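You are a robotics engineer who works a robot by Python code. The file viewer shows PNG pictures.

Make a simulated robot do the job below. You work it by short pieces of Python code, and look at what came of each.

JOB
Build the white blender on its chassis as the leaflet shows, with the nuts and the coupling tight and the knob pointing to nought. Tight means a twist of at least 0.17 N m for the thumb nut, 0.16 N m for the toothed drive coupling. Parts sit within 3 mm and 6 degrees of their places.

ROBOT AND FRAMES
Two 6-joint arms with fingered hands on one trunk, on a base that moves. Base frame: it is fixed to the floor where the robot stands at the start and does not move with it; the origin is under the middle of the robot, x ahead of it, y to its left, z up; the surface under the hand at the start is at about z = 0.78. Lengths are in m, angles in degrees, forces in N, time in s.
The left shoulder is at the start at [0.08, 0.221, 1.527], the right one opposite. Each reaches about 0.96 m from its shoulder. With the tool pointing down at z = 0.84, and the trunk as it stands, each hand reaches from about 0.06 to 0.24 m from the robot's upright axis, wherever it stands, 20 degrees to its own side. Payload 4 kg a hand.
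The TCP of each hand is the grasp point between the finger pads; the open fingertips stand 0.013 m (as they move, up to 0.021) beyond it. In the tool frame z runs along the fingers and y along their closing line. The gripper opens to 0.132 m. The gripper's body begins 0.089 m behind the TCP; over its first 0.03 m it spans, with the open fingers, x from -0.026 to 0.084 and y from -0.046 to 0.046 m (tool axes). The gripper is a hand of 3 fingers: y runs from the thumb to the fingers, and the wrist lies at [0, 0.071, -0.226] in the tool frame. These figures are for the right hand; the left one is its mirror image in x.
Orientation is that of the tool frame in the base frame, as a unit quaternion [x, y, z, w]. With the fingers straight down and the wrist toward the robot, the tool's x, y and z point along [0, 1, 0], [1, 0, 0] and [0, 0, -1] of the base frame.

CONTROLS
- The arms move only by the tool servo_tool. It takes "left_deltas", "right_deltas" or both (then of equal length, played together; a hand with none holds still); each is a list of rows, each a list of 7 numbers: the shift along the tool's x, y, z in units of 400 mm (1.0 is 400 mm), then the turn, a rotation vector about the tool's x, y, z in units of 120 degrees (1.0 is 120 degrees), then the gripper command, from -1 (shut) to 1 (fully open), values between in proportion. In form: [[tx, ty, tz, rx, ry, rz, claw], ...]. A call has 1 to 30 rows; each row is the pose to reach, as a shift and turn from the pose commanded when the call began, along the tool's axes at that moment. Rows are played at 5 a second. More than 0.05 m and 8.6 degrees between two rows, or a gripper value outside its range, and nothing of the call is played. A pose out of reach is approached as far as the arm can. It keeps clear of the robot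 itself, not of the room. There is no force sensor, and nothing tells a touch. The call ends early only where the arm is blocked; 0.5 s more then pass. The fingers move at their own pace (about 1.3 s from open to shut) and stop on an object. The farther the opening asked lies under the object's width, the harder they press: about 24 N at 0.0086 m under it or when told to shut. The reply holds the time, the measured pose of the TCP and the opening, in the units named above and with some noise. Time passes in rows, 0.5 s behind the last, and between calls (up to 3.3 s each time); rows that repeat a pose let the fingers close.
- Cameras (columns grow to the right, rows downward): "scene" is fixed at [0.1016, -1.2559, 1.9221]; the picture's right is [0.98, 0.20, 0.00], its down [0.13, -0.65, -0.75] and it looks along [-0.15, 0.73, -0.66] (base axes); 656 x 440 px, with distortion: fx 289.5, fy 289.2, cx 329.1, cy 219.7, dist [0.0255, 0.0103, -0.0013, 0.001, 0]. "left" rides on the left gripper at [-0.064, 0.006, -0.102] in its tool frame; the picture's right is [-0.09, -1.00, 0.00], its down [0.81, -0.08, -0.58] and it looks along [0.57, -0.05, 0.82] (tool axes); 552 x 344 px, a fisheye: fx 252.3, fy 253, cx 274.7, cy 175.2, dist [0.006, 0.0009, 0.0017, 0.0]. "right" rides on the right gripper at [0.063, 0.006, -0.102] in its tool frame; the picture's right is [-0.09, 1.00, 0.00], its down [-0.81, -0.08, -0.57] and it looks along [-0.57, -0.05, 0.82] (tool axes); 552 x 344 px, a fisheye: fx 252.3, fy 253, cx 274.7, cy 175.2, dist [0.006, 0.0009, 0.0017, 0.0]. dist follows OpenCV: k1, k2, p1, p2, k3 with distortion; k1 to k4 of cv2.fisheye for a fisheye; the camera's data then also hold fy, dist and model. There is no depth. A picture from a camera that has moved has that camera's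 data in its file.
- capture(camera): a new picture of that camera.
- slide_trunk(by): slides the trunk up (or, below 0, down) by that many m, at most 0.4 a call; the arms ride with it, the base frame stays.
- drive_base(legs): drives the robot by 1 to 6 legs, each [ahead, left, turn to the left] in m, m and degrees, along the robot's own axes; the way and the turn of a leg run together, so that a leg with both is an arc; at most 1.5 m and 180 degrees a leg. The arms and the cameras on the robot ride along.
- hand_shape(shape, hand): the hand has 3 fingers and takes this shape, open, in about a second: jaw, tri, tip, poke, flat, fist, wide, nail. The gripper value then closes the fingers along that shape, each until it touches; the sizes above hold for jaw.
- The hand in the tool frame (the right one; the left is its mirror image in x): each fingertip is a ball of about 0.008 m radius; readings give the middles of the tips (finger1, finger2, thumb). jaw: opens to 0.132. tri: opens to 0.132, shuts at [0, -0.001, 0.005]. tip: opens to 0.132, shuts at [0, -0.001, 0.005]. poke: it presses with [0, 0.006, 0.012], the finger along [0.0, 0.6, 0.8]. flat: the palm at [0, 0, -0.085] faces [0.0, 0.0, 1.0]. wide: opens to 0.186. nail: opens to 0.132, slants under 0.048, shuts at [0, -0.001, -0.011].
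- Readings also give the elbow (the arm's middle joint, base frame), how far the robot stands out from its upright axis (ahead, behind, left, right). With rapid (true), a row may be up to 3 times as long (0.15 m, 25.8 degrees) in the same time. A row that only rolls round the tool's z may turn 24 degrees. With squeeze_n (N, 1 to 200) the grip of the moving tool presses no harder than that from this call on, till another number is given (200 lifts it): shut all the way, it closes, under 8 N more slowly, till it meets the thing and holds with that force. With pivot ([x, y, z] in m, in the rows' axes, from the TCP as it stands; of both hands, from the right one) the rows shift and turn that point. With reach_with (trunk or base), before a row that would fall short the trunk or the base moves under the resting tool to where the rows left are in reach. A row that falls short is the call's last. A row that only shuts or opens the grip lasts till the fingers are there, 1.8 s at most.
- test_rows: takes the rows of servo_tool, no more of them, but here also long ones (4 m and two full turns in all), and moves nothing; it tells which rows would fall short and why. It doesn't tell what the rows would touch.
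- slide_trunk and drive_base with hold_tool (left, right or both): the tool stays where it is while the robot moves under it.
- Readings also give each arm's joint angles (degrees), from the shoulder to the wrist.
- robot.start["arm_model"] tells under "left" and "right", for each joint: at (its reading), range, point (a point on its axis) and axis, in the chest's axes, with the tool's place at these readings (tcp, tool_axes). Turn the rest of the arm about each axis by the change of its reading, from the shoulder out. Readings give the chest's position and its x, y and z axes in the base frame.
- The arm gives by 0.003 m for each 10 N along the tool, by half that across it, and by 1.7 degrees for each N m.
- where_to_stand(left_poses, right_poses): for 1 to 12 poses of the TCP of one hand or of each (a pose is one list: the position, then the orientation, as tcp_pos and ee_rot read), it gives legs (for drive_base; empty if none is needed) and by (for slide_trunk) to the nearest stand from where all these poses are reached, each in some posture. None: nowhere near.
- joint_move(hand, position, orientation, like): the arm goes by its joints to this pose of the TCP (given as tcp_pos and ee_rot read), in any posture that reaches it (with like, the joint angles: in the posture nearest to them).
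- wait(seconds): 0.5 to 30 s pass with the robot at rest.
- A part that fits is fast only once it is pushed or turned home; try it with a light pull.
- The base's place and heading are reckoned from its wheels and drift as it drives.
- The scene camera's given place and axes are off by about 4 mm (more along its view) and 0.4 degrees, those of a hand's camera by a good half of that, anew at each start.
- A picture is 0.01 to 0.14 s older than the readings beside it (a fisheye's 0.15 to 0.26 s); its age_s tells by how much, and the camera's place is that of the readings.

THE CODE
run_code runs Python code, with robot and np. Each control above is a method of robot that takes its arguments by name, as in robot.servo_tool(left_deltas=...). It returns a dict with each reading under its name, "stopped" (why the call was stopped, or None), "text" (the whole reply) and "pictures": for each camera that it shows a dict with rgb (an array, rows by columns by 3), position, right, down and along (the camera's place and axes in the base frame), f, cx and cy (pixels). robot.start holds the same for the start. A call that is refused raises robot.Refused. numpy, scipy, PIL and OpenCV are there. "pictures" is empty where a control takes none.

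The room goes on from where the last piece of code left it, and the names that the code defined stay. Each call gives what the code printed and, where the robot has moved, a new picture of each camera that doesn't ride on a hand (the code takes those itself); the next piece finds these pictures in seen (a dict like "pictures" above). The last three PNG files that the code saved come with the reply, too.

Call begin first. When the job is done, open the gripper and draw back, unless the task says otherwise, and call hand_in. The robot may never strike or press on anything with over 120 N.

Request:
begin()

```text
The code runs in /workdir/runs/start0.
t: 0.0
left_tcp_pos: [0.2679, 0.7366, 0.9927]
left_ee_rot: [0.707, 0.708, -0.001, 0.0]
left_finger_gap: 0.1321
left_shape: jaw
left_fingertips: [[-0.0116, 0.074, 0.0049], [0.012, 0.074, 0.0051], [0.0005, -0.0749, 0.0044]]
left_joint angles: [63.5, 31.7, 0.0, 63.6, -37.9, -110.7, -72.4]
left_elbow: [0.1833, 0.4256, 1.2286]
right_tcp_pos: [0.6474, -0.0973, 0.9891]
right_ee_rot: [0.707, 0.707, -0.001, 0.0]
right_finger_gap: 0.1321
right_shape: jaw
right_fingertips: [[0.0121, 0.0745, 0.0052], [-0.0117, 0.0735, 0.0054], [-0.0001, -0.0746, 0.0038]]
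right_joint angles: [-10.8, 53.4, 0.0, 23.1, 7.7, -115.7, 11.7]
right_elbow: [0.3996, -0.1618, 1.335]
trunk travel left (down, up): [-0.78, 0.06]
robot x, y, heading: [-0.0019, 0.0006, 0.2]
stands out: [0.779, 0.29, 0.785, 0.302]
chest position: [0.0039, 0.003, 1.5264]
chest axes: [[1.0, 0.0, -0.0028], [0.0, 1.0, -0.0017], [0.0028, 0.0017, 1.0]]
at 0 s; pictures: scene
```

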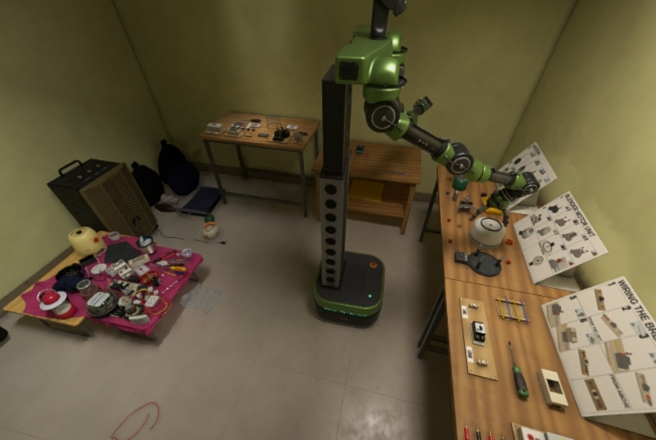

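```python
from PIL import Image
import cv2, time, json
def save(img,name,scale=1):
    im=Image.fromarray(np.asarray(img).astype(np.uint8))
    if scale!=1: im=im.resize((int(im.width*scale),int(im.height*scale)),Image.LANCZOS)
    im.save(name)
print(robot.start.keys())
print(robot.start['arm_model'])
r=robot.capture(camera='right'); print(r['text'])
p=r['pictures']['right']; print({k:v for k,v in p.items() if k!='rgb'})
save(p['rgb'],'r.png',2)
l=robot.capture(camera='left')['pictures']['left']; save(l['rgb'],'l.png',2)
s=robot.capture(camera='scene')['pictures']['scene']; save(s['rgb'][120:340,400:656],'s.png',4)
```

```text
dict_keys(['stopped', 'text', 't', 'left_tcp_pos', 'left_ee_rot', 'left_finger_gap', 'left_shape', 'left_fingertips', 'left_joint angles', 'left_elbow', 'right_tcp_pos', 'right_ee_rot', 'right_finger_gap', 'right_shape', 'right_fingertips', 'right_joint angles', 'right_elbow', 'trunk travel left (down, up)', 'robot x, y, heading', 'stands out', 'chest position', 'chest axes', 'pictures', 'arm_model'])
{'left': {'at': [63.55, 31.67, 0.0, 63.57, -37.9, -110.74, -72.45], 'range': [[-107.0, 107.0], [-66.0, 124.0], [0.0, 0.0], [2.0, 147.0], [-164.0, 164.0], [-115.0, 115.0], [-172.0, 172.0]], 'point': [[0.0754, 0.218, 0.1043], [0.0756, 0.2182, 0.0007], [0.1022, 0.2712, -0.0948], [0.1786, 0.4239, -0.2978], [0.2288, 0.5246, -0.3253], [0.3319, 0.732, -0.3034], [0.2871, 0.7321, -0.3572]], 'axis': [[-0.0028, -0.0017, 1.0], [0.8953, -0.4454, 0.0018], [0.0, 0.0, 0.0], [0.8953, -0.4454, 0.0018], [-0.4433, -0.8914, -0.0943], [0.7332, -0.3001, -0.6102], [0.6392, -0.0019, 0.769]], 'slides': [False, False, False, False, False, False, False], 'tcp': [0.2622, 0.7325, -0.5293], 'tool_axes': [[0.0, 1.0, 0.0024], [1.0, 0.0, 0.0047], [0.0047, 0.0024, -1.0]]}, 'right': {'at':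 [-10.82, 53.39, 0.0, 23.07, 7.71, -115.67, 11.67], 'range': [[-107.0, 107.0], [-66.0, 124.0], [0.0, 0.0], [2.0, 147.0], [-164.0, 164.0], [-115.0, 115.0], [-172.0, 172.0]], 'point': [[0.0754, -0.2237, 0.1036], [0.0756, -0.2235, 0.0], [0.1645, -0.2064, -0.0668], [0.3941, -0.1624, -0.1922], [0.4901, -0.144, -0.2544], [0.7123, -0.1014, -0.3081], [0.6675, -0.1013, -0.3619]], 'axis': [[0.0028, 0.0017, -1.0], [0.1878, -0.9822, -0.0012], [0.0, 0.0, 0.0], [0.1878, -0.9822, -0.0012], [0.9556, 0.1829, -0.231], [0.1556, -0.979, -0.1318], [-0.6395, 0.0018, -0.7688]], 'slides': [False, False, False, False, False, False, False], 'tcp': [0.6426, -0.1009, -0.534], 'tool_axes': [[0.0, 1.0, 0.0024], [1.0, 0.0, 0.0042], [0.0042, 0.0024, -1.0]]}}
taken
{'position': array([ 0.6556, -0.0337,  1.0921]), 'right': array([ 0.9957, -0.0929, -0.0033]), 'down': array([-0.074 , -0.8143,  0.5756]), 'along': array([-0.0562, -0.5729, -0.8177]), 'f': 252.3, 'cx': 274.7, 'cy': 175.2, 'fy': 253.0, 'dist': array([0.006 , 0.0009, 0.0017, 0.    ]), 'model': 'fisheye', 'age_s': 0.199}
at 0 s; pictures: r.png, l.png, s.png
```

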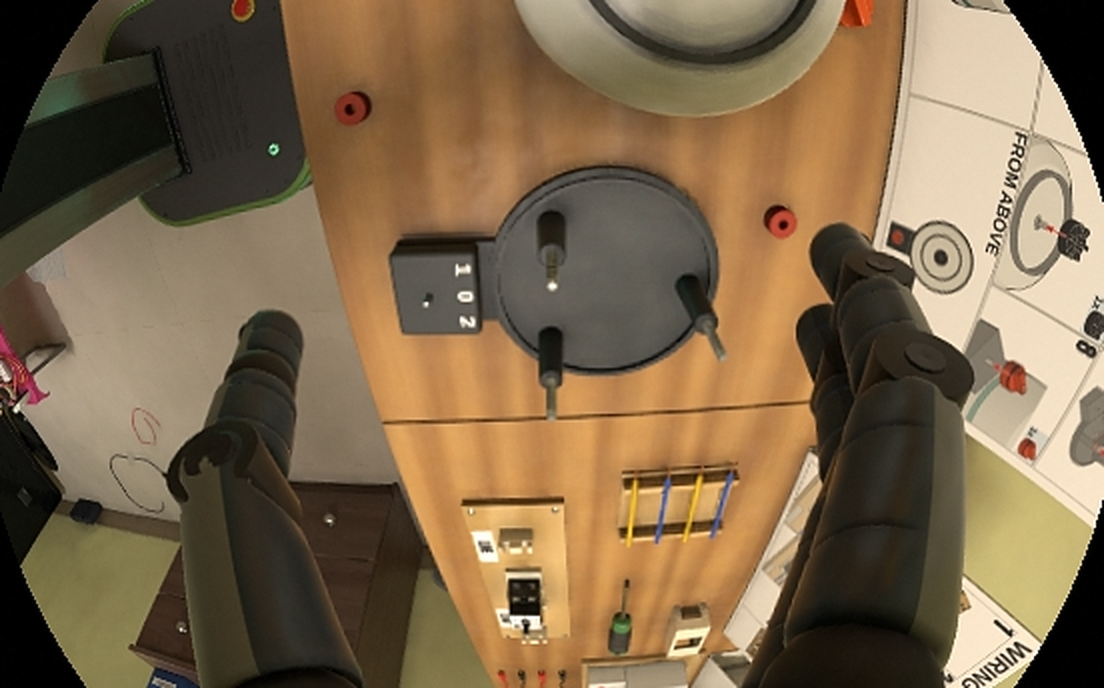

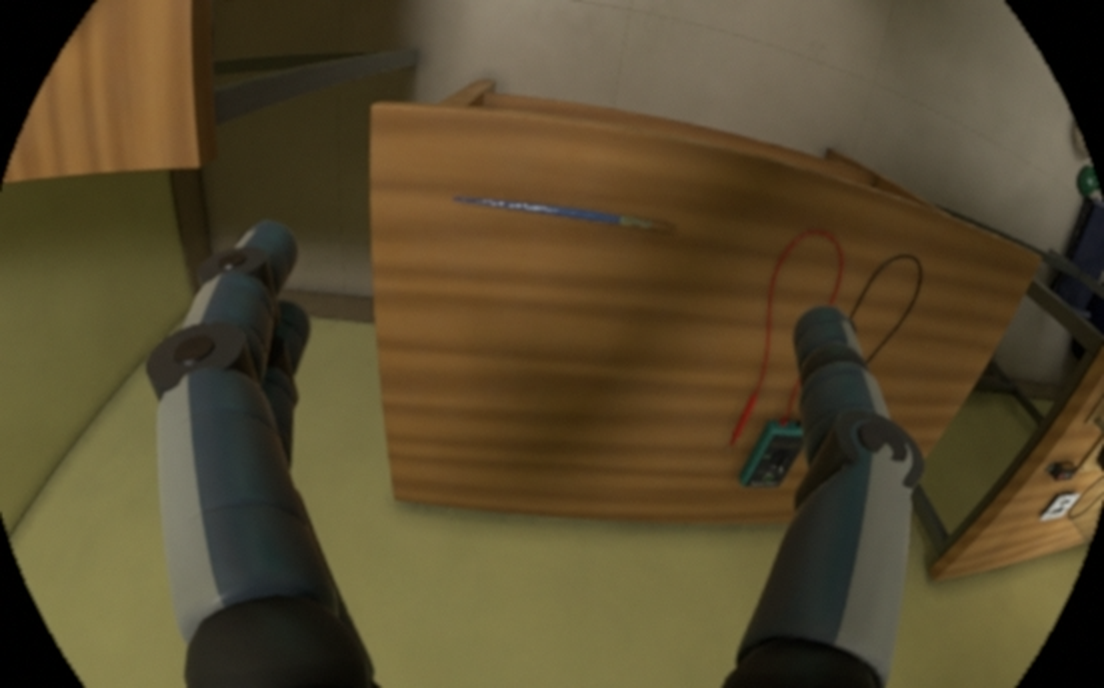

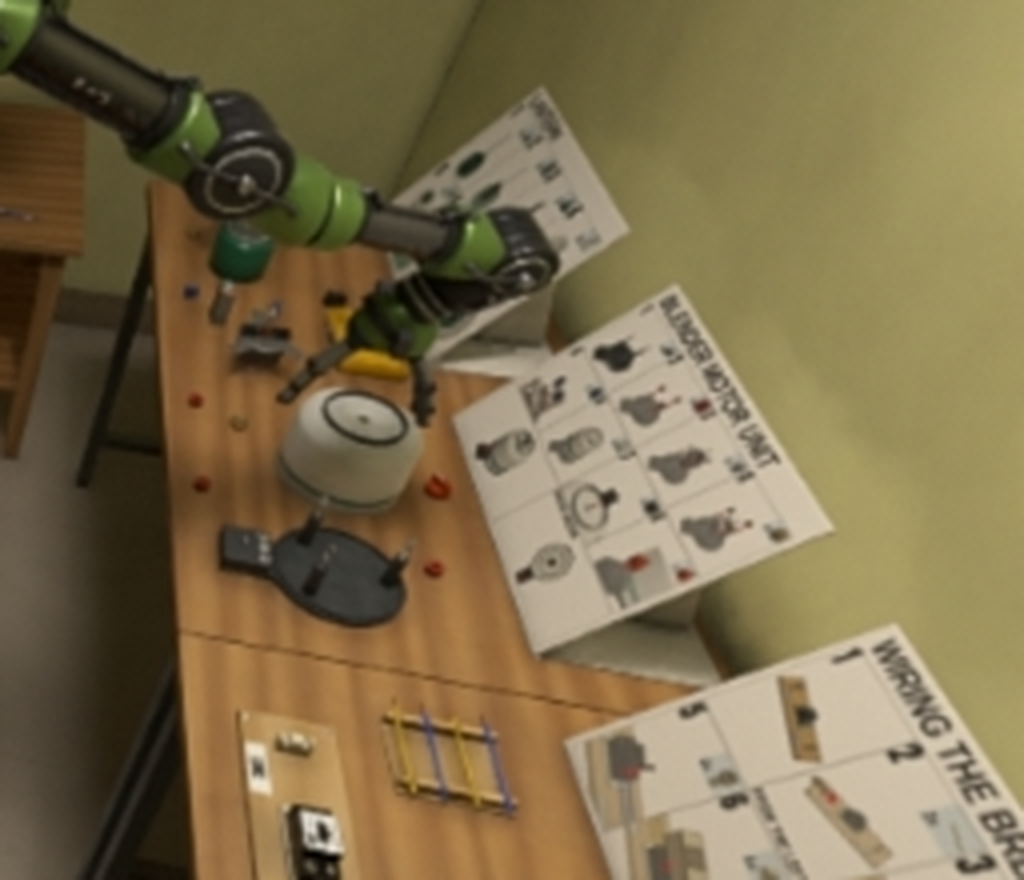

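```python
from scipy.spatial.transform import Rotation as Rot, Slerp
np.set_printoptions(precision=4,suppress=True,linewidth=160)
def unproj(p,uv):
    uv=np.asarray(uv,float).reshape(-1,1,2)
    K=np.array([[p['f'],0,p['cx']],[0,p.get('fy',p['f']),p['cy']],[0,0,1]])
    d=np.asarray(p.get('dist',np.zeros(5)),float)
    if p.get('model')=='fisheye':
        xd=(uv[:,0,0]-K[0,2])/K[0,0]; yd=(uv[:,0,1]-K[1,2])/K[1,1]
        td=np.hypot(xd,yd); t=td.copy()
        for _ in range(8):
            t=td/(1+d[0]*t**2+d[1]*t**4+d[2]*t**6+d[3]*t**8)
        s=np.sin(t)/np.maximum(td,1e-9)
        v=np.stack([xd*s,yd*s,np.cos(t)],1)
    else:
        n=cv2.undistortPoints(uv,K,d)[:,0]
        v=np.c_[n,np.ones(len(n))]; v/=np.linalg.norm(v,axis=1)[:,None]
    Rm=np.stack([p['right'],p['down'],p['along']],1)
    return v@Rm.T
def proj(p,P):
    P=np.asarray(P,float); sh=P.shape[:-1]; P=P.reshape(-1,3)
    Rm=np.stack([p['right'],p['down'],p['along']],1)
    v=(P-np.asarray(p['position']))@Rm
    d=np.asarray(p.get('dist',np.zeros(5)),float)
    if p.get('model')=='fisheye':
        r=np.hypot(v[:,0],v[:,1]); t=np.arctan2(r,v[:,2])
        td=t*(1+d[0]*t**2+d[1]*t**4+d[2]*t**6+d[3]*t**8)
        x=v[:,0]/np.maximum(r,1e-12)*td; y=v[:,1]/np.maximum(r,1e-12)*td
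    else:
        x=v[:,0]/v[:,2]; y=v[:,1]/v[:,2]; r2=x*x+y*y
        k=1+d[0]*r2+d[1]*r2**2+d[4]*r2**3
        x,y=x*k+2*d[2]*x*y+d[3]*(r2+2*x*x), y*k+d[2]*(r2+2*y*y)+2*d[3]*x*y
    return np.stack([p['f']*x+p['cx'],p.get('fy',p['f'])*y+p['cy']],1).reshape(*sh,2)
def onz(p,uv,z):
    v=unproj(p,uv); o=np.asarray(p['position'])
    return (o+v*((z-o[2])/v[:,2])[:,None]).squeeze()
def tri(obs):
    A=np.zeros((3,3)); b=np.zeros(3)
    for p,uv in obs:
        v=unproj(p,uv)[0]; M=np.eye(3)-np.outer(v,v); A+=M; b+=M@np.asarray(p['position'])
    X=np.linalg.solve(A,b)
    return X,[np.round(proj(p,X)-np.array(uv),1) for p,uv in obs]
def planeview(p,origin,ex,ey,w,h,res):
    # ex: image right, ey: image down; origin: centre
    nx,ny=int(w/res),int(h/res)
    xs=(np.arange(nx)-nx/2)*res; ys=(np.arange(ny)-ny/2)*res
    P=np.asarray(origin)+xs[None,:,None]*np.asarray(ex)+ys[:,None,None]*np.asarray(ey)
    m=proj(p,P).astype(np.float32)
    return cv2.remap(p['rgb'],m[...,0],m[...,1],cv2.INTER_CUBIC)
def topview(p,c,z,w=0.3,h=0.3,res=0.0004):
    return planeview(p,[c[0],c[1],z],[0,-1,0],[-1,0,0],w,h,res)
S=s
def sc(u,v): return (400+u/4,120+v/4)
for n,uv in dict(leafBL=(455,415),leafBR=(535,652),chassis=(340,572),red1=(202,485),red2=(195,400),red3=(433,568),knob=(437,487),brass=(238,422),housing=(350,470),motor=(262,345),edge1=(180,632),edge2=(150,185)).items():
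    print(n,onz(S,sc(*uv),0.78))
for n,uv in dict(chassis=(607,270),red1=(352,108),red3=(781,221),edge=(384,423)).items():
    print(n,onz(p,np.array(uv)/2,0.78))
P0=p
```

```text
leafBL [0.9027 0.1786 0.78  ]
leafBR [ 0.8809 -0.2474  0.78  ]
chassis [ 0.6855 -0.164   0.78  ]
red1 [ 0.5342 -0.0387  0.78  ]
red2 [0.5435 0.1411 0.78  ]
red3 [ 0.7995 -0.134   0.78  ]
knob [0.8409 0.019  0.78  ]
brass [0.5986 0.1032 0.78  ]
housing [0.7346 0.0308 0.78  ]
motor [0.6581 0.2952 0.78  ]
edge1 [ 0.4808 -0.3007  0.78  ]
edge2 [0.525  0.7524 0.78  ]
chassis [ 0.6799 -0.1888  0.78  ]
red1 [ 0.5282 -0.0568  0.78  ]
red3 [ 0.8044 -0.1579  0.78  ]
edge [ 0.4812 -0.3171  0.78  ]
at 0 s; pictures: none, as the robot has not moved
```

```python
print(tri([(S,sc(202,485)),(P0,(176,54))]))
print(tri([(S,sc(433,568)),(P0,(390.5,110.5))]))
print(tri([(S,sc(180,632)),(P0,(192,211.5))]))
class Arm:
    def __init__(s,name):
        s.n=name; s.p=np.array(robot.start[name+'_tcp_pos']); s.R=Rot.from_quat(robot.start[name+'_ee_rot']); s.g=1.0
        s.mp=s.p.copy(); s.mR=s.R
arms={'right':Arm('right'),'left':Arm('left')}
RA,LA=arms['right'],arms['left']
last={}
def upd(r):
    global last
    last=r
    for n,a in arms.items():
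        if n+'_tcp_pos' in r:
            a.mp=np.array(r[n+'_tcp_pos']); a.mR=Rot.from_quat(r[n+'_ee_rot']); a.gap=r[n+'_finger_gap']; a.tips=np.array(r[n+'_fingertips']); a.q=r[n+'_joint angles']
def sync(a):
    a.p=a.mp.copy(); a.R=a.mR
def row(a,p,R,g):
    return list(map(float,np.r_[a.R.inv().apply(np.asarray(p)-a.p)/0.4,np.degrees((a.R.inv()*R).as_rotvec())/120,g]))
def Rdown(yaw=0):
    # yaw 0: tool y along base +x ; positive yaw turns about base +z
    return Rot.from_euler('z',yaw,degrees=True)*Rot.from_matrix(np.array([[0,1,0],[1,0,0],[0,0,-1.]]).T)
def status(a):
    return f"{a.n} t={last.get('t')} pos={a.mp} err(mm)={np.round((a.mp-a.p)*1000,1)} roterr={np.round(np.degrees((a.mR*a.R.inv()).as_rotvec()),1)} gap={a.gap} q={a.q}"
def play(a,poses,verbose=True,**kw):
    # poses: list of (p,R,g)
    for i in range(0,len(poses),30):
        ch=poses[i:i+30]
        r=robot.servo_tool(**{a.n+'_deltas':[row(a,*c) for c in ch]},**kw)
        upd(r); a.p=np.array(ch[-1][0],float); a.R=ch[-1][1]; a.g=ch[-1][2]
        if r['stopped']:
            print('STOPPED',r['stopped']); print(status(a)); print(r['text'][:600]); sync(a); return False
    if verbose: print(status(a))
    return True
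def path(p0,R0,p1,R1,g,step=0.03,astep=7.5):
    p0=np.asarray(p0,float);p1=np.asarray(p1,float)
    n=max(1,int(np.ceil(max(np.linalg.norm(p1-p0)/step,np.degrees((R0.inv()*R1).magnitude())/astep))))
    rv=(R0.inv()*R1).as_rotvec()
    return [(p0+(p1-p0)*k/n,R0*Rot.from_rotvec(rv*k/n),g) for k in range(1,n+1)]
def move(a,p=None,R=None,g=None,step=0.03,astep=7.5,hold=0,**kw):
    p=a.p if p is None else p; R=a.R if R is None else R; g=a.g if g is None else g
    ps=path(a.p,a.R,p,R,g,step,astep); ps+=[ps[-1]]*hold
    return play(a,ps,**kw)
def test(a,poses):
    r=robot.test_rows(**{a.n+'_deltas':[row(a,p,R,a.g) for p,R in poses]}); print(r['text']); return r
def cap(n):
    return robot.capture(camera=n)['pictures'][n]
upd(robot.start)
# camera in tool frame
def camtool(p,a):
    Rm=np.stack([p['right'],p['down'],p['along']],1)
    return a.mR.inv().apply(p['position']-a.mp), a.mR.inv().as_matrix()@Rm
print(camtool(P0,RA))
for yaw in (0,45,90,-45,-90): test(RA,[(np.array([0.68,-0.05,1.08]),Rdown(yaw))])
```

```text
(array([ 0.5311, -0.0545,  0.7928]), [array([0.4, 0.3]), array([-1.9, -0.6])])
(array([ 0.7925, -0.1501,  0.7975]), [array([ 0.8, -0.1]), array([-2.3, -0.6])])
(array([ 0.4817, -0.3089,  0.7874]), [array([0.8, 0.5]), array([-2.2, -0.6])])
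(array([ 0.0635,  0.0081, -0.1031]), array([[-0.0929, -0.8151, -0.5717],
       [ 0.9957, -0.0748, -0.055 ],
       [ 0.002 , -0.5743,  0.8186]]))
every row is in reach
right fingertips at the last pose, as now bent (base frame): [[0.752, -0.04, 1.077], [0.752, -0.064, 1.077], [0.603, -0.052, 1.078]]
every row is in reach
right fingertips at the last pose, as now bent (base frame): [[0.722, 0.009, 1.077], [0.739, -0.008, 1.077], [0.625, -0.105, 1.078]]
right hand would fall short: row 1 (row 1: joint 5 at its end (1 is at the shoulder); short by 0.068 m and 57.0 degrees; another posture of the arm reaches the last pose; with reach_with the robot looks for a place from which the rows are in reach)
right fingertips at the last pose, as now bent (base frame): [[0.666, 0.022, 1.077], [0.69, 0.022, 1.077], [0.678, -0.127, 1.078]]
right hand would fall short: row 1 (row 1: joint 5 at its end (1 is at the shoulder); short by 0.09 m and 38.0 degrees; another posture of the arm reaches the last pose; with reach_with the robot looks for a place from which the rows are in reach)
right fingertips at the last pose, as now bent (base frame): [[0.739, -0.095, 1.077], [0.722, -0.112, 1.077], [0.625, 0.001, 1.078]]
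right hand would fall short: row 1 (row 1: joint 5 at its end (1 is at the shoulder); short by 0.092 m and 77.0 degrees; another posture of the arm reaches the last pose; with reach_with the robot looks for a place from which the rows are in reach)
right fingertips at the last pose, as now bent (base frame): [[0.69, -0.126, 1.077], [0.666, -0.126, 1.077], [0.678, 0.023, 1.078]]
at 0 s; pictures: scene
```

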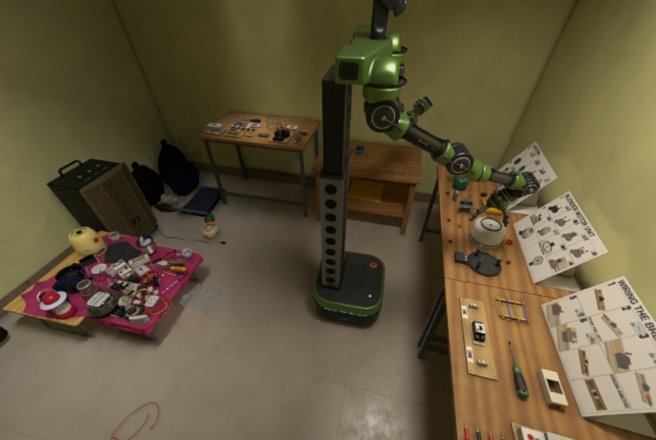

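```python
from scipy.optimize import least_squares
AM=robot.start['arm_model']
IDX=[0,1,3,4,5,6]
def skew(a): return np.array([[0,-a[2],a[1]],[a[2],0,-a[0]],[-a[1],a[0],0]])
MOD={}
for n in ('left','right'):
    m=AM[n]; ax=np.array(m['axis'])[IDX]; ax/=np.linalg.norm(ax,axis=1)[:,None]
    MOD[n]=dict(at=np.array(m['at'])[IDX],rg=np.array(m['range'])[IDX],pt=np.array(m['point'])[IDX],ax=ax,K=[skew(a) for a in ax],tcp=np.array(m['tcp']),R=Rot.from_matrix(np.array(m['tool_axes']).T).as_matrix())
def fk(n,q,jac=False):
    m=MOD[n]; R=np.eye(3); t=np.zeros(3); A=[];Pp=[]
    for i in range(6):
        A.append(R@m['ax'][i]); Pp.append(R@m['pt'][i]+t)
        th=np.radians(q[i]-m['at'][i]); K=m['K'][i]
        Ri=np.eye(3)+np.sin(th)*K+(1-np.cos(th))*K@K
        t=t+R@(m['pt'][i]-Ri@m['pt'][i]); R=R@Ri
    p=R@m['tcp']+t; Rt=R@m['R']
    if jac:
        A=np.array(A);Pp=np.array(Pp)
        return p,Rt,np.r_[np.cross(A,p-Pp).T,A.T],Pp
    return p,Rt
def chest():
    return np.array(last['chest position']),np.array(last['chest axes']).T
def ik1(n,p,Rm,q0,it=60):
    m=MOD[n]; q=np.array(q0,float)
    for _ in range(it):
        pp,RR,J,_p=fk(n,q,True)
        e=np.r_[p-pp,0.25*Rot.from_matrix(Rm@RR.T).as_rotvec()]
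        if np.linalg.norm(e)<2e-4: return q
        J=J.copy();J[3:]*=0.25
        dq=np.degrees(np.linalg.solve(J.T@J+1e-4*np.eye(6),J.T@e)); dq*=min(1,25/np.abs(dq).max())
        q=np.clip(q+dq,m['rg'][:,0],m['rg'][:,1])
    return None
rng=np.random.default_rng(0)
def ikall(n,p,R,c=None,N=14):
    cp,cR=chest() if c is None else c
    pl=cR.T@(np.asarray(p)-cp); Rl=cR.T@R.as_matrix(); m=MOD[n]; sols=[]
    for k in range(N):
        q0=np.array([0,40,50,rng.uniform(-160,160),rng.uniform(-110,110),rng.uniform(-170,170)])
        q=ik1(n,pl,Rl,q0,40)
        if q is not None and all(np.abs(q-s).max()>3 for s in sols): sols.append(q)
    return sols
def margin(n,q):
    rg=MOD[n]['rg']; return np.minimum(q-rg[:,0],rg[:,1]-q).min()
t0=time.time()
for cz in (1.58,1.526,1.45,1.35):
  for x in (0.4,0.5,0.6,0.68):
    c=(np.array([0,0,cz]),np.eye(3)); out=[]
    for yaw in range(-180,180,30):
        ss=ikall('right',[x,-0.17,0.84],Rdown(yaw),c,8)
        out.append(max([int(margin('right',q)) for q in ss],default=-1))
    print(cz,x,out)
print(time.time()-t0)
```

```text
1.58 0.4 [12, 34, 56, 36, 20, 9, 4, 5, 12, 25, 43, 54]
1.58 0.5 [6, 35, 57, 39, 25, 18, 17, 17, 21, 32, 48, 55]
1.58 0.6 [5, 42, 30, -1, -1, -1, -1, -1, -1, -1, 19, 39]
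1.58 0.68 [-1, -1, -1, -1, -1, -1, -1, -1, -1, -1, -1, -1]
1.526 0.4 [-1, 28, 49, 28, 11, -1, -1, -1, 3, 17, 36, 51]
1.526 0.5 [4, 29, 49, 30, 15, 5, 0, 2, 9, 23, 40, 48]
1.526 0.6 [2, 32, 52, 38, -1, -1, -1, -1, -1, 31, 48, 48]
1.526 0.68 [3, 28, -1, -1, -1, -1, -1, -1, -1, -1, -1, 21]
1.45 0.4 [6, 23, 38, 19, 1, -1, -1, -1, -1, 7, 26, 37]
1.45 0.5 [2, 23, 39, 20, 4, -1, -1, -1, -1, 12, 30, 40]
1.45 0.6 [-1, 25, 43, 26, 11, 3, 1, 2, 7, 20, 36, 39]
1.45 0.68 [-1, 29, 45, 23, -1, -1, -1, -1, -1, -1, 40, 42]
1.35 0.4 [3, 17, 23, 6, -1, -1, -1, -1, -1, -1, 13, 21]
1.35 0.5 [-1, 1, 25, 8, -1, -1, -1, -1, -1, 0, 17, 32]
1.35 0.6 [-1, 19, 29, 13, -1, -1, -1, -1, -1, 6, 23, 31]
1.35 0.68 [-1, 22, 18, 20, 8, -1, -1, -1, 5, 15, 30, 33]
23.92724919319153
at 0 s; pictures: none, as the robot has not moved
```

```python
r=robot.slide_trunk(by=0.055); upd(r); print(r['text']); sync(RA); sync(LA)
def q6(a): return np.array(a.q)[IDX]
def follow(a,poses,q=None):
    cp,cR=chest(); q=q6(a) if q is None else q; mm=999
    for i,ps in enumerate(poses):
        q2=ik1(a.n,cR.T@(np.asarray(ps[0])-cp),cR.T@ps[1].as_matrix(),q)
        if q2 is None: return ('fail',i,len(poses),np.round(q))
        q=q2; mm=min(mm,margin(a.n,q))
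    return ('ok',round(mm,1),np.round(q))
def Rtilt(yaw,axis,ang): return Rot.from_euler(axis,ang,degrees=True)*Rdown(yaw)
for pos in ([0.66,-0.05,1.08],[0.7,-0.05,1.05]):
  for yaw in (45,70,90):
    for tilt in (0,-15,-25):
        R=Rtilt(yaw,'y',tilt)
        print(pos,yaw,tilt,follow(RA,path(RA.p,RA.R,pos,R,1)))
```

```text
t: 1.4
left_tcp_pos: [0.2685, 0.7364, 1.0481]
left_ee_rot: [0.707, 0.708, -0.001, 0.0]
left_finger_gap: 0.1321
left_shape: jaw
left_fingertips: [[-0.0116, 0.074, 0.0049], [0.012, 0.074, 0.0051], [0.0005, -0.0749, 0.0044]]
left_joint angles: [63.5, 31.7, 0.0, 63.7, -38.0, -110.9, -72.6]
left_elbow: [0.1835, 0.4248, 1.2815]
right_tcp_pos: [0.6502, -0.0972, 1.0452]
right_ee_rot: [0.707, 0.707, -0.002, 0.0]
right_finger_gap: 0.1321
right_shape: jaw
right_fingertips: [[0.0121, 0.0745, 0.0052], [-0.0117, 0.0735, 0.0054], [-0.0001, -0.0746, 0.0038]]
right_joint angles: [-10.9, 53.7, 0.0, 22.7, 7.7, -115.6, 11.7]
right_elbow: [0.3988, -0.1643, 1.3879]
trunk travel left (down, up): [-0.835, 0.005]
robot x, y, heading: [-0.0019, 0.0006, 0.2]
stands out: [0.781, 0.29, 0.786, 0.302]
chest position: [0.0047, 0.0029, 1.5816]
chest axes: [[1.0, 0.0, -0.0032], [0.0, 1.0, -0.0019], [0.0032, 0.0019, 1.0]]
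[0.66, -0.05, 1.08] 45 0 ('fail', 0, 7, array([ -11.,   54.,   23.,    8., -116.,   12.]))
[0.66, -0.05, 1.08] 45 -15 ('fail', 0, 7, array([ -11.,   54.,   23.,    8., -116.,   12.]))
[0.66, -0.05, 1.08] 45 -25 ('fail', 0, 7, array([ -11.,   54.,   23.,    8., -116.,   12.]))
[0.66, -0.05, 1.08] 70 0 ('fail', 0, 10, array([ -11.,   54.,   23.,    8., -116.,   12.]))
[0.66, -0.05, 1.08] 70 -15 ('fail', 1, 10, array([ -12.,   56.,   19.,    3., -114.,    6.]))
[0.66, -0.05, 1.08] 70 -25 ('fail', 0, 10, array([ -11.,   54.,   23.,    8., -116.,   12.]))
[0.66, -0.05, 1.08] 90 0 ('fail', 0, 13, array([ -11.,   54.,   23.,    8., -116.,   12.]))
[0.66, -0.05, 1.08] 90 -15 ('fail', 0, 13, array([ -11.,   54.,   23.,    8., -116.,   12.]))
[0.66, -0.05, 1.08] 90 -25 ('fail', 1, 13, array([ -13.,   55.,   20.,    2., -114.,    7.]))
[0.7, -0.05, 1.05] 45 0 ('fail', 0, 7, array([ -11.,   54.,   23.,    8., -116.,   12.]))
[0.7, -0.05, 1.05] 45 -15 ('fail', 0, 7, array([ -11.,   54.,   23.,    8., -116.,   12.]))
[0.7, -0.05, 1.05] 45 -25 ('ok', np.float64(1.4), array([ -21.,   40.,   49.,  -24., -104.,  -20.]))
[0.7, -0.05, 1.05] 70 0 ('fail', 0, 10, array([ -11.,   54.,   23.,    8., -116.,   12.]))
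[0.7, -0.05, 1.05] 70 -15 ('fail', 0, 10, array([ -11.,   54.,   23.,    8., -116.,   12.]))
[0.7, -0.05, 1.05] 70 -25 ('fail', 0, 10, array([ -11.,   54.,   23.,    8., -116.,   12.]))
[0.7, -0.05, 1.05] 90 0 ('fail', 0, 13, array([ -11.,   54.,   23.,    8., -116.,   12.]))
[0.7, -0.05, 1.05] 90 -15 ('fail', 0, 13, array([ -11.,   54.,   23.,    8., -116.,   12.]))
[0.7, -0.05, 1.05] 90 -25 ('fail', 0, 13, array([ -11.,   54.,   23.,    8., -116.,   12.]))
at 1 s; pictures: scene
```

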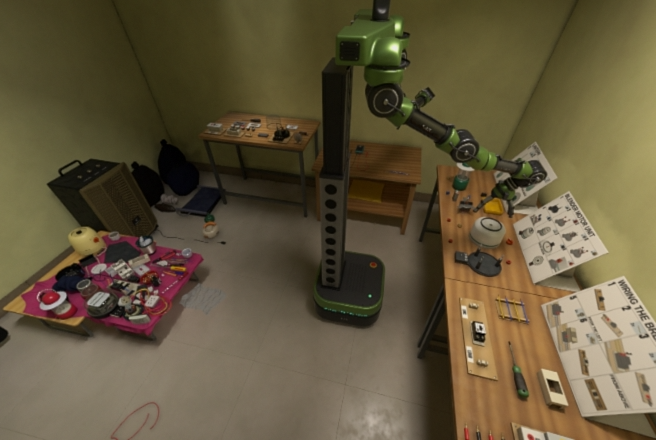

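```python
def fkw(n,q):
    cp,cR=chest(); p,R=fk(n,q); return cp+cR@p,Rot.from_matrix(cR@R)
def jpath(a,p,R,g=None,q1=None,step=0.035,astep=7.5):
    g=a.g if g is None else g
    cp,cR=chest(); q0=q6(a)
    if q1 is None:
        ss=ikall(a.n,p,R); 
        s1=ik1(a.n,cR.T@(np.asarray(p)-cp),cR.T@R.as_matrix(),q0)
        if s1 is not None: ss.append(s1)
        ss=[s for s in ss if s[4]*q0[4]>0]
        if not ss: print('no ik'); return None
        q1=min(ss,key=lambda s:np.abs(s-q0).max())
    p0,R0=fkw(a.n,q0); dp=a.p-p0; dR=a.R*R0.inv()
    for n in range(1,200):
        ps=[]
        for k in range(n+1):
            f=k/n; pp,RR=fkw(a.n,q0+(q1-q0)*f)
            ps.append((pp+dp*(1-f),Rot.from_rotvec(dR.as_rotvec()*(1-f))*RR,g))
        if all(np.linalg.norm(ps[i+1][0]-ps[i][0])<step and np.degrees((ps[i][1].inv()*ps[i+1][1]).magnitude())<astep for i in range(n)): break
    ps[-1]=(np.asarray(p,float),R,g)
    P=np.array([x[0] for x in ps]); print('jpath',n,'q1',np.round(q1),'min',P.min(0),'max',P.max(0))
    return ps[1:]
for pos in ([0.68,-0.05,1.06],[0.66,-0.05,1.03]):
  for yaw in (70,90):
    for tilt in (-15,-25,-35):
        print(pos,yaw,tilt,[np.round(q) for q in ikall('right',pos,Rtilt(yaw,'y',tilt))])
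```

```text
[0.68, -0.05, 1.06] 70 -15 [array([-23.,  40.,  51., 145., 105., 133.]), array([ -23.,   40.,   51.,  -35., -105.,  -47.])]
[0.68, -0.05, 1.06] 70 -25 [array([ -24.,   32.,   62.,  -38., -101.,  -43.])]
[0.68, -0.05, 1.06] 70 -35 [array([-26.,  26.,  69., -41., -96., -37.]), array([-26.,  26.,  69., 139.,  96., 143.])]
[0.68, -0.05, 1.06] 90 -15 [array([-24.,  36.,  57., -42., -97., -64.]), array([-24.,  36.,  57., 138.,  97., 116.])]
[0.68, -0.05, 1.06] 90 -25 [array([-26.,  29.,  66., 134.,  93., 122.]), array([-26.,  29.,  66., -46., -93., -59.])]
[0.68, -0.05, 1.06] 90 -35 [array([-27.,  24.,  71., -51., -88., -51.]), array([-27.,  24.,  71., 129.,  88., 129.])]
[0.66, -0.05, 1.03] 70 -15 [array([ -24.,   36.,   52.,  -34., -103.,  -45.]), array([-24.,  36.,  52., 146., 103., 135.])]
[0.66, -0.05, 1.03] 70 -25 [array([ -25.,   29.,   62.,  -37., -100.,  -40.]), array([-25.,  29.,  62., 143., 100., 140.])]
[0.66, -0.05, 1.03] 70 -35 [array([-27.,  23.,  69., -41., -94., -34.]), array([-27.,  23.,  69., 139.,  94., 146.])]
[0.66, -0.05, 1.03] 90 -15 [array([-25.,  32.,  58., -42., -95., -62.]), array([-25.,  32.,  58., 138.,  95., 118.])]
[0.66, -0.05, 1.03] 90 -25 [array([-26.,  26.,  66., -46., -91., -56.]), array([-26.,  26.,  66., 134.,  91., 124.])]
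[0.66, -0.05, 1.03] 90 -35 [array([-28.,  21.,  71., -51., -86., -48.]), array([-28.,  21.,  71., 129.,  86., 132.])]
at 1 s; pictures: none, as the robot has not moved
```

```python
ps=jpath(RA,[0.72,-0.04,1.06],Rtilt(88,'y',-22))
play(RA,ps+[ps[-1]])
P1=cap('right'); save(P1['rgb'][::-1,::-1],'r.png',2.5)
```

```text
jpath 13 q1 [-24.  40.  48. -44. -90. -55.] min [ 0.6502 -0.0972  1.0342] max [ 0.72 -0.04  1.06]
right t=5.1 pos=[ 0.7155 -0.0417  1.0618] err(mm)=[-4.5 -1.7  1.8] roterr=[ 0.2 -0.3  0. ] gap=0.1321 q=[-24.1, 37.8, 0.0, 52.7, -43.9, -91.1, -56.3]
at 5 s; pictures: scene, r.png
```

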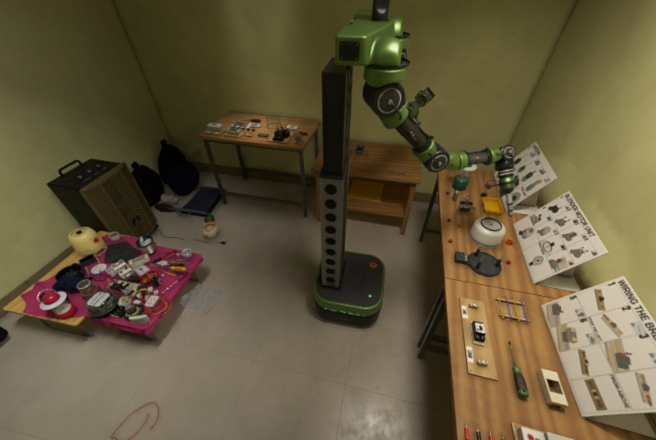

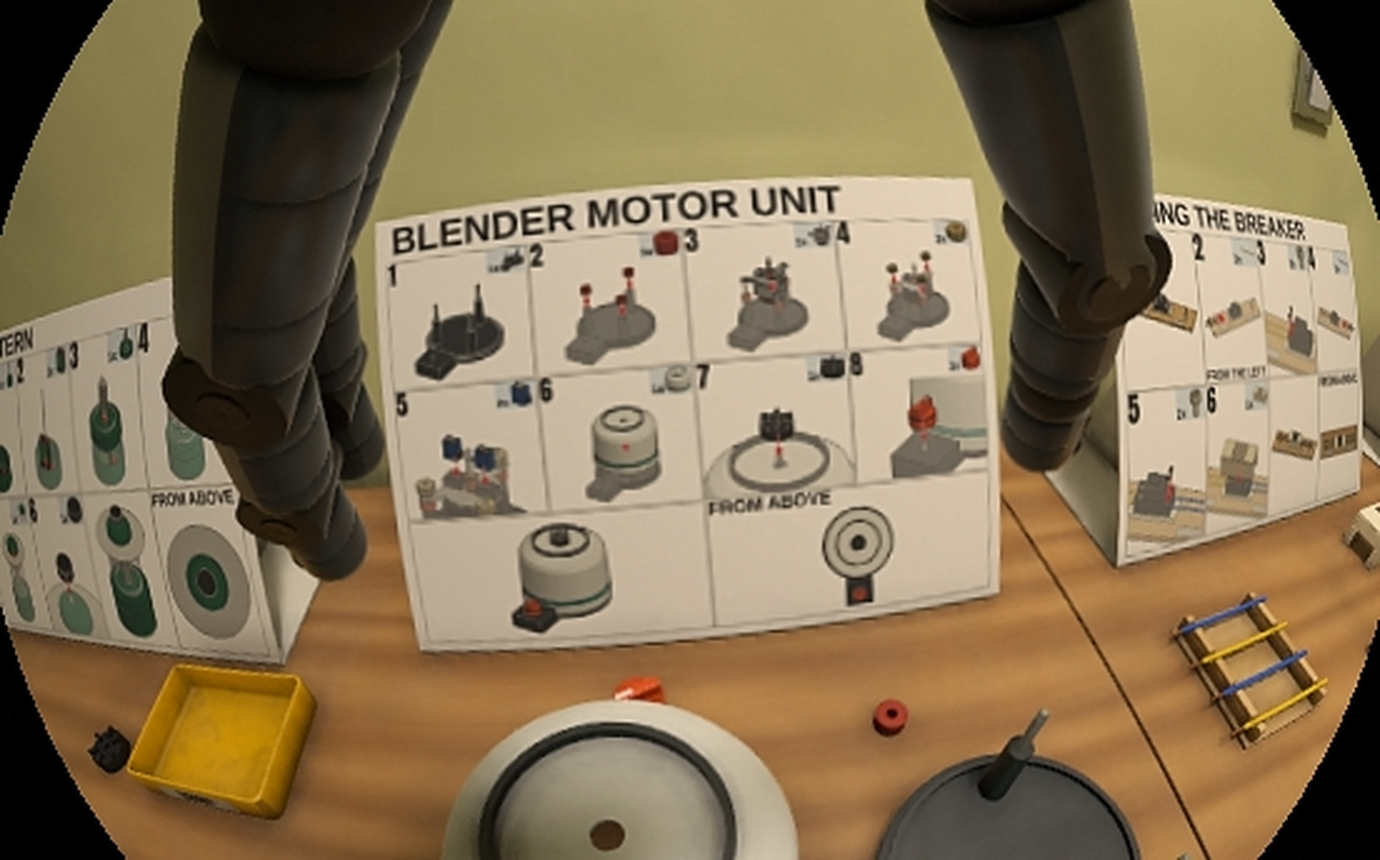

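```python
def fl(u,v,k=2.5): return (551.5-(u+0.5)/k+0.0, 343.5-(v+0.5)/k+0.0)
C={}
for n,a,b in [('TL',(375,224),(677,286)),('TR',(972,179),(833,530)),('BL',(421,650),(455,415)),('BR',(999,593),(535,652))]:
    C[n],e=tri([(P1,fl(*a)),(S,sc(*b))]); print(n,C[n],e)
print(P1['position'])
r=robot.wait(seconds=1); upd(r); print(status(RA))
```

```text
TL [1.0342 0.1397 1.0506] [array([1. , 1.1]), array([-0.1,  0.5])]
TR [ 1.0137 -0.2743  1.052 ] [array([0.3, 0.5]), array([-0.2,  0.2])]
BL [0.8738 0.1318 0.8148] [array([0.3, 2.2]), array([-0.7,  0.3])]
BR [ 0.8651 -0.2668  0.8014] [array([0.1, 0.6]), array([-0.2,  0.1])]
[ 0.6196 -0.0346  1.132 ]
right t=6.1 pos=[ 0.7155 -0.0419  1.0617] err(mm)=[-4.5 -1.9  1.7] roterr=[ 0.2 -0.3  0. ] gap=0.1321 q=[-24.1, 37.8, 0.0, 52.7, -43.9, -91.2, -56.3]
at 6 s; pictures: scene
```

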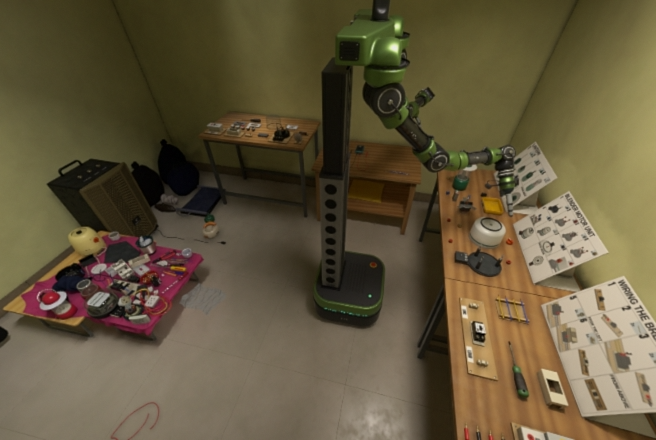

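```python
r=robot.drive_base(legs=[[0.13,0,0]]); upd(r); print(r['text']); sync(RA); sync(LA)
P2=cap('right'); save(P2['rgb'][::-1,::-1],'r.png',2.5)
for pos in ([0.90,0.03,0.99],[0.89,-0.17,0.99]):
    print(follow(RA,path(RA.p,RA.R,pos,RA.R,1)))
```

```text
t: 8.3
left_tcp_pos: [0.3933, 0.7356, 1.0482]
left_ee_rot: [0.707, 0.708, -0.001, 0.0]
left_finger_gap: 0.1321
left_shape: jaw
left_fingertips: [[-0.0116, 0.074, 0.0049], [0.012, 0.074, 0.0051], [0.0005, -0.0749, 0.0044]]
left_joint angles: [63.6, 31.6, 0.0, 63.9, -38.0, -111.0, -72.6]
left_elbow: [0.3121, 0.4265, 1.2793]
right_tcp_pos: [0.8451, -0.0399, 1.0617]
right_ee_rot: [0.016, 0.981, 0.005, 0.193]
right_finger_gap: 0.1321
right_shape: jaw
right_fingertips: [[0.0121, 0.0745, 0.0052], [-0.0117, 0.0735, 0.0054], [-0.0001, -0.0746, 0.0038]]
right_joint angles: [-24.1, 37.7, 0.0, 53.0, -43.9, -91.3, -56.4]
right_elbow: [0.4468, -0.1153, 1.3062]
trunk travel left (down, up): [-0.833, 0.007]
robot x, y, heading: [0.1329, -0.0045, 0.3]
stands out: [0.74, 0.29, 0.785, 0.312]
chest position: [0.1327, 0.0043, 1.5804]
chest axes: [[1.0, 0.0031, -0.0016], [-0.0031, 1.0, -0.0019], [0.0016, 0.0019, 1.0]]
('fail', 1, 4, array([-25.,  45.,  35., -44., -85., -49.]))
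('ok', np.float64(20.0), array([-11.,  47.,  22., -47., -67., -50.]))
at 8 s; pictures: scene, r.png
```

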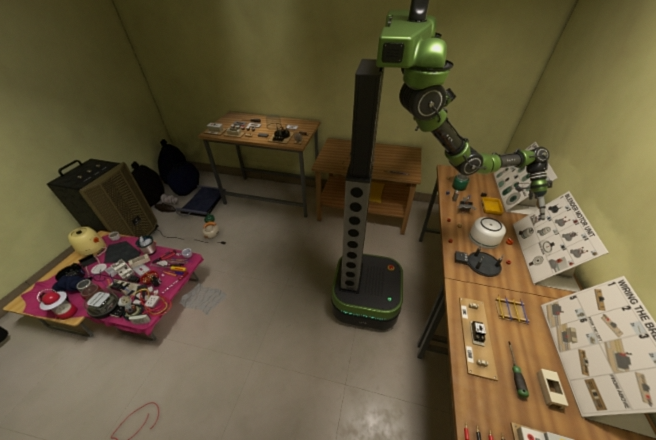

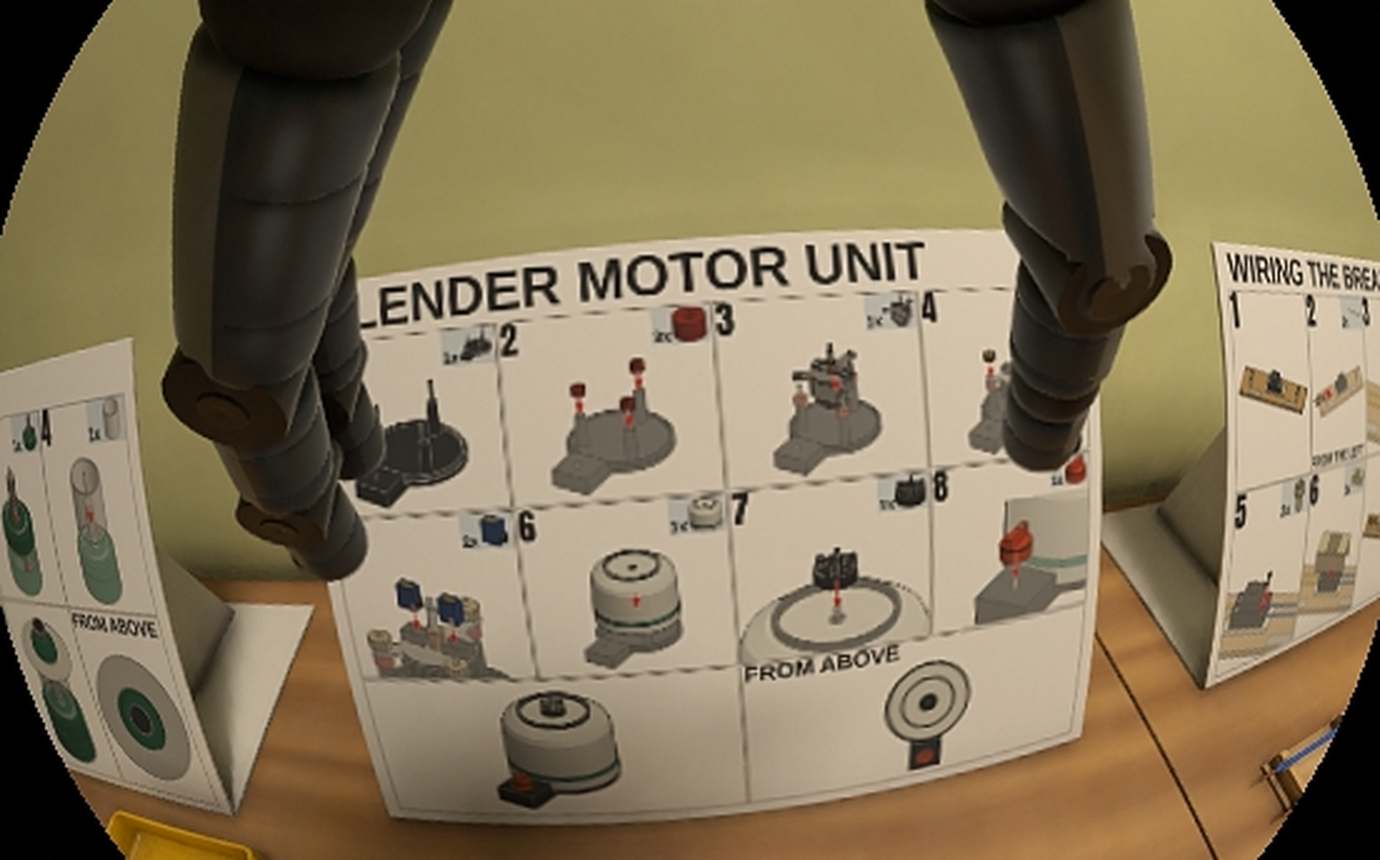

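```python
C['TL']=np.array([1.034,0.142,1.051]); C['BL']=np.array([0.878,0.14,0.803])
lc=np.mean(list(C.values()),0); lex=C['TR']+C['BR']-C['TL']-C['BL']; lex/=np.linalg.norm(lex); ley=C['BL']+C['BR']-C['TL']-C['TR']; ley/=np.linalg.norm(ley)
ln=np.cross(ley,lex); print(ln)
r=robot.slide_trunk(by=-0.07); upd(r); sync(RA); sync(LA); print(status(RA))
LP=[]
for i,pos in enumerate(([0.90,0.035,0.985],[0.895,-0.16,0.985])):
    print('clear',(np.array(pos)-lc)@ln,follow(RA,path(RA.p,RA.R,pos,RA.R,1)))
    move(RA,pos,hold=2)
    pp=cap('right'); LP.append(pp)
    save(planeview(pp,lc+lex*(-0.1 if i==0 else 0.1),lex,ley,0.25,0.3,0.00025),f'leaf{i}.png')
```

```text
[-0.8527  0.034   0.5211]
right t=9.8 pos=[ 0.8464 -0.041   0.9915] err(mm)=[0. 0. 0.] roterr=[0. 0. 0.] gap=0.1321 q=[-24.1, 37.8, 0.0, 52.5, -43.9, -91.0, -56.2]
clear 0.0743704450292162 ('fail', 2, 4, array([-26.,  55.,  19., -45., -81., -43.]))
right t=11.2 pos=[0.8784 0.0054 0.9877] err(mm)=[-21.6 -29.6   2.7] roterr=[ 0.1 -0.   0.1] gap=0.1321 q=[-26.6, 57.9, 0.0, 13.8, -44.8, -79.2, -41.3]
clear 0.07199938311110694 ('fail', 0, 7, array([-27.,  58.,  14., -45., -79., -41.]))
right t=13.3 pos=[ 0.8727 -0.1891  0.9886] err(mm)=[-22.3 -29.1   3.6] roterr=[-0.1  0.1 -0. ] gap=0.1321 q=[-9.6, 33.7, 0.0, 59.2, -42.8, -82.9, -68.6]
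at 13 s; pictures: scene, leaf0.png, leaf1.png
```

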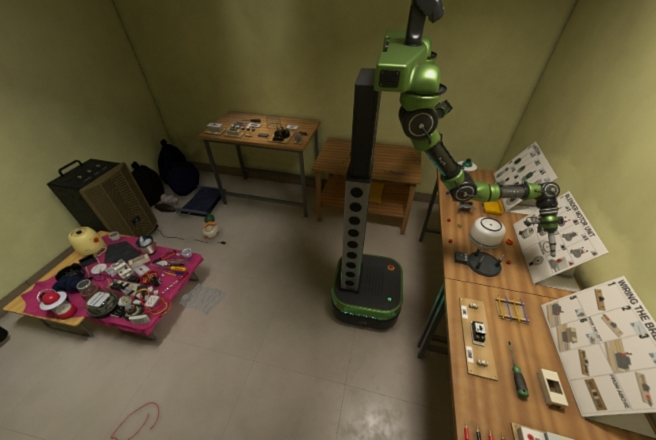

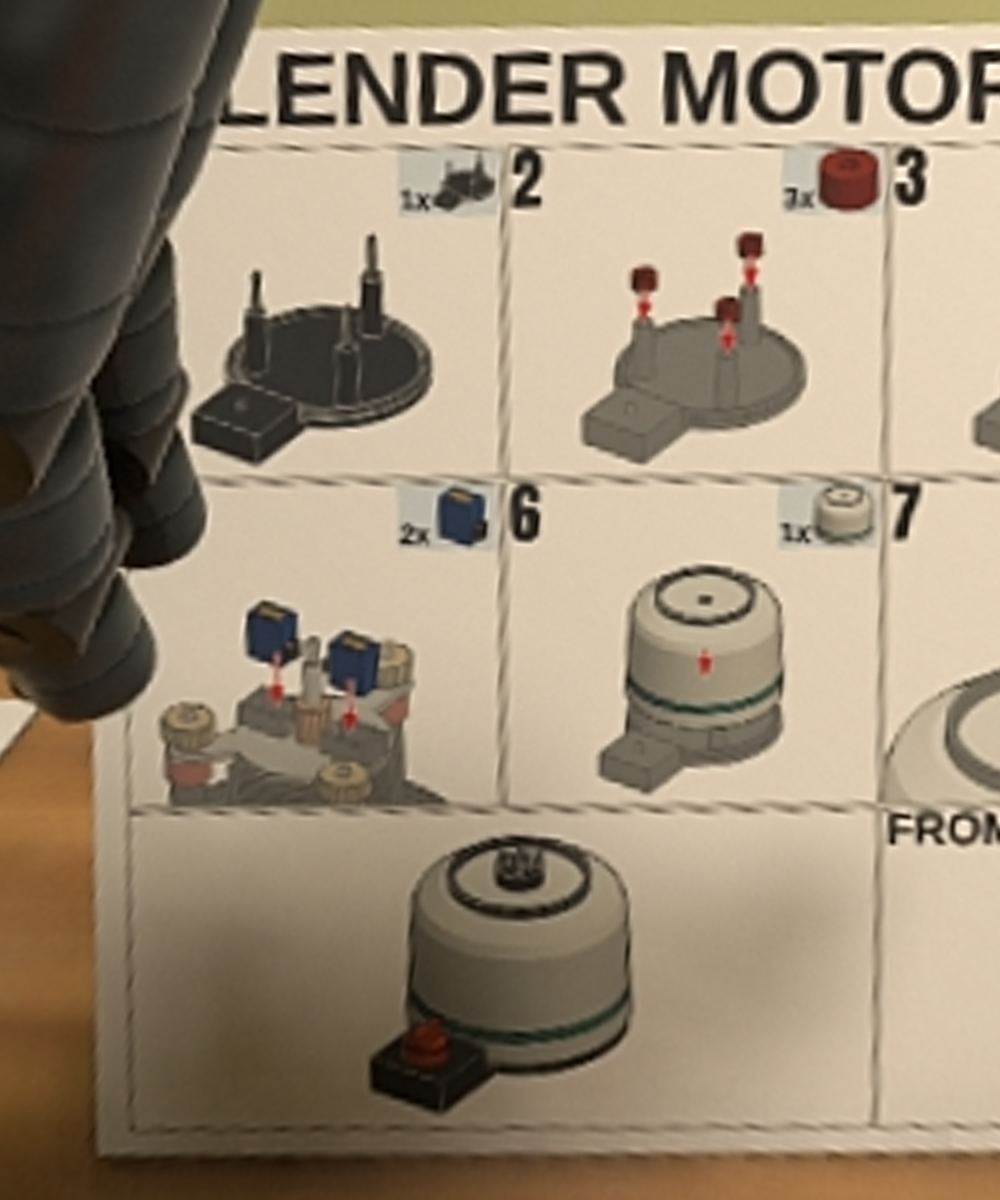

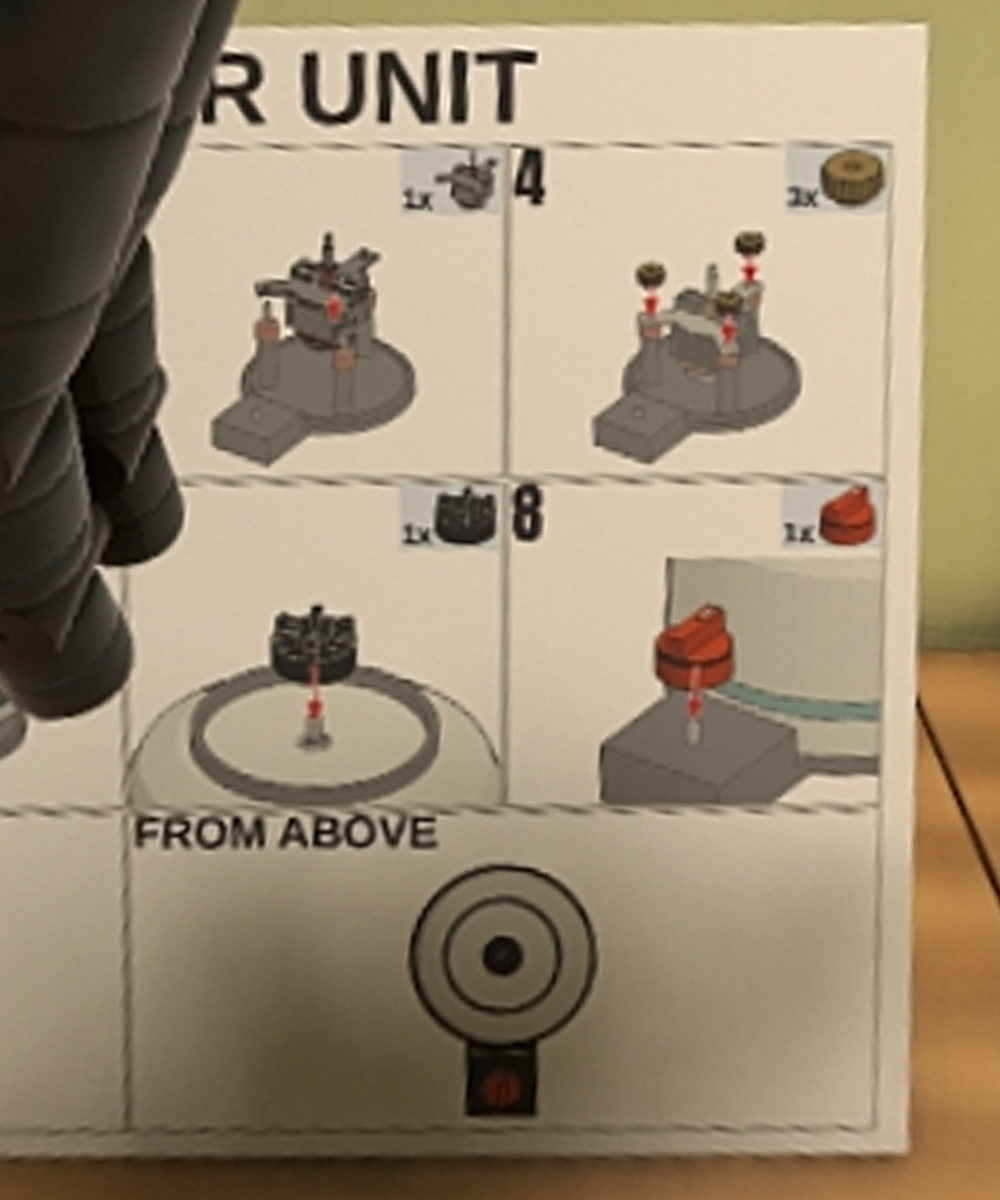

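```python
def play(a,poses,verbose=True,**kw):
    for i in range(0,len(poses),30):
        ch=poses[i:i+30]
        r=robot.servo_tool(**{a.n+'_deltas':[row(a,*c) for c in ch]},**kw)
        upd(r); a.p=np.array(ch[-1][0],float); a.R=ch[-1][1]; a.g=ch[-1][2]
        extra=[l for l in r['text'].split('\n') if not any(l.startswith(k) for k in ('t:','left_','right_','trunk tr','robot x','stands out','chest '))]
        if extra: print('MSG',extra)
        if r['stopped'] or any('short' in l for l in extra):
            print('STOPPED',r['stopped']); print(status(a)); sync(a); return False
    if verbose: print(status(a))
    return True
def go(a,p=None,R=None,g=None,step=0.03,astep=7.5,hold=1,**kw):
    p=a.p if p is None else p; R=a.R if R is None else R; g=a.g if g is None else g
    ps=path(a.p,a.R,p,R,g,step,astep)
    f=follow(a,ps)
    if f[0]!='ok': print('NOT MOVED',f); return False
    return play(a,ps+[ps[-1]]*hold,**kw)
sync(RA)
go(RA,[0.72,-0.15,1.02])
r=robot.slide_trunk(by=0.07); upd(r); sync(RA); sync(LA); print(status(RA))
for pos in ([0.7,-0.15,1.0],[0.7,0.05,1.02],[0.68,0.25,1.03]):
    print(pos,[np.round(q) for q in ikall('right',pos,Rtilt(-90,'y',-30))])
```

```text
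MSG ["right joints allow a turn about the tool's z of: [20.0, -90.0]"]
right t=15.2 pos=[ 0.7191 -0.1505  1.0194] err(mm)=[-0.9 -0.5 -0.6] roterr=[-0.  0.  0.] gap=0.1321 q=[-17.8, 11.0, 0.0, 98.8, -44.7, -100.7, -74.3]
right t=16.6 pos=[ 0.7198 -0.1524  1.0883] err(mm)=[0. 0. 0.] roterr=[0. 0. 0.] gap=0.1321 q=[-17.7, 11.0, 0.0, 98.6, -44.6, -100.5, -74.3]
[0.7, -0.15, 1.0] [array([  0.,  -1.,  95.,  43., -71.,  73.]), array([   0.,   -1.,   95., -137.,   71., -107.])]
[0.7, 0.05, 1.02] [array([ -28.,    7.,   90., -152.,   56.,  -80.]), array([-28.,   7.,  90.,  28., -56., 100.])]
[0.68, 0.25, 1.03] [array([-48.,  25.,  66.,  12., -44., 122.])]
at 17 s; pictures: scene
```

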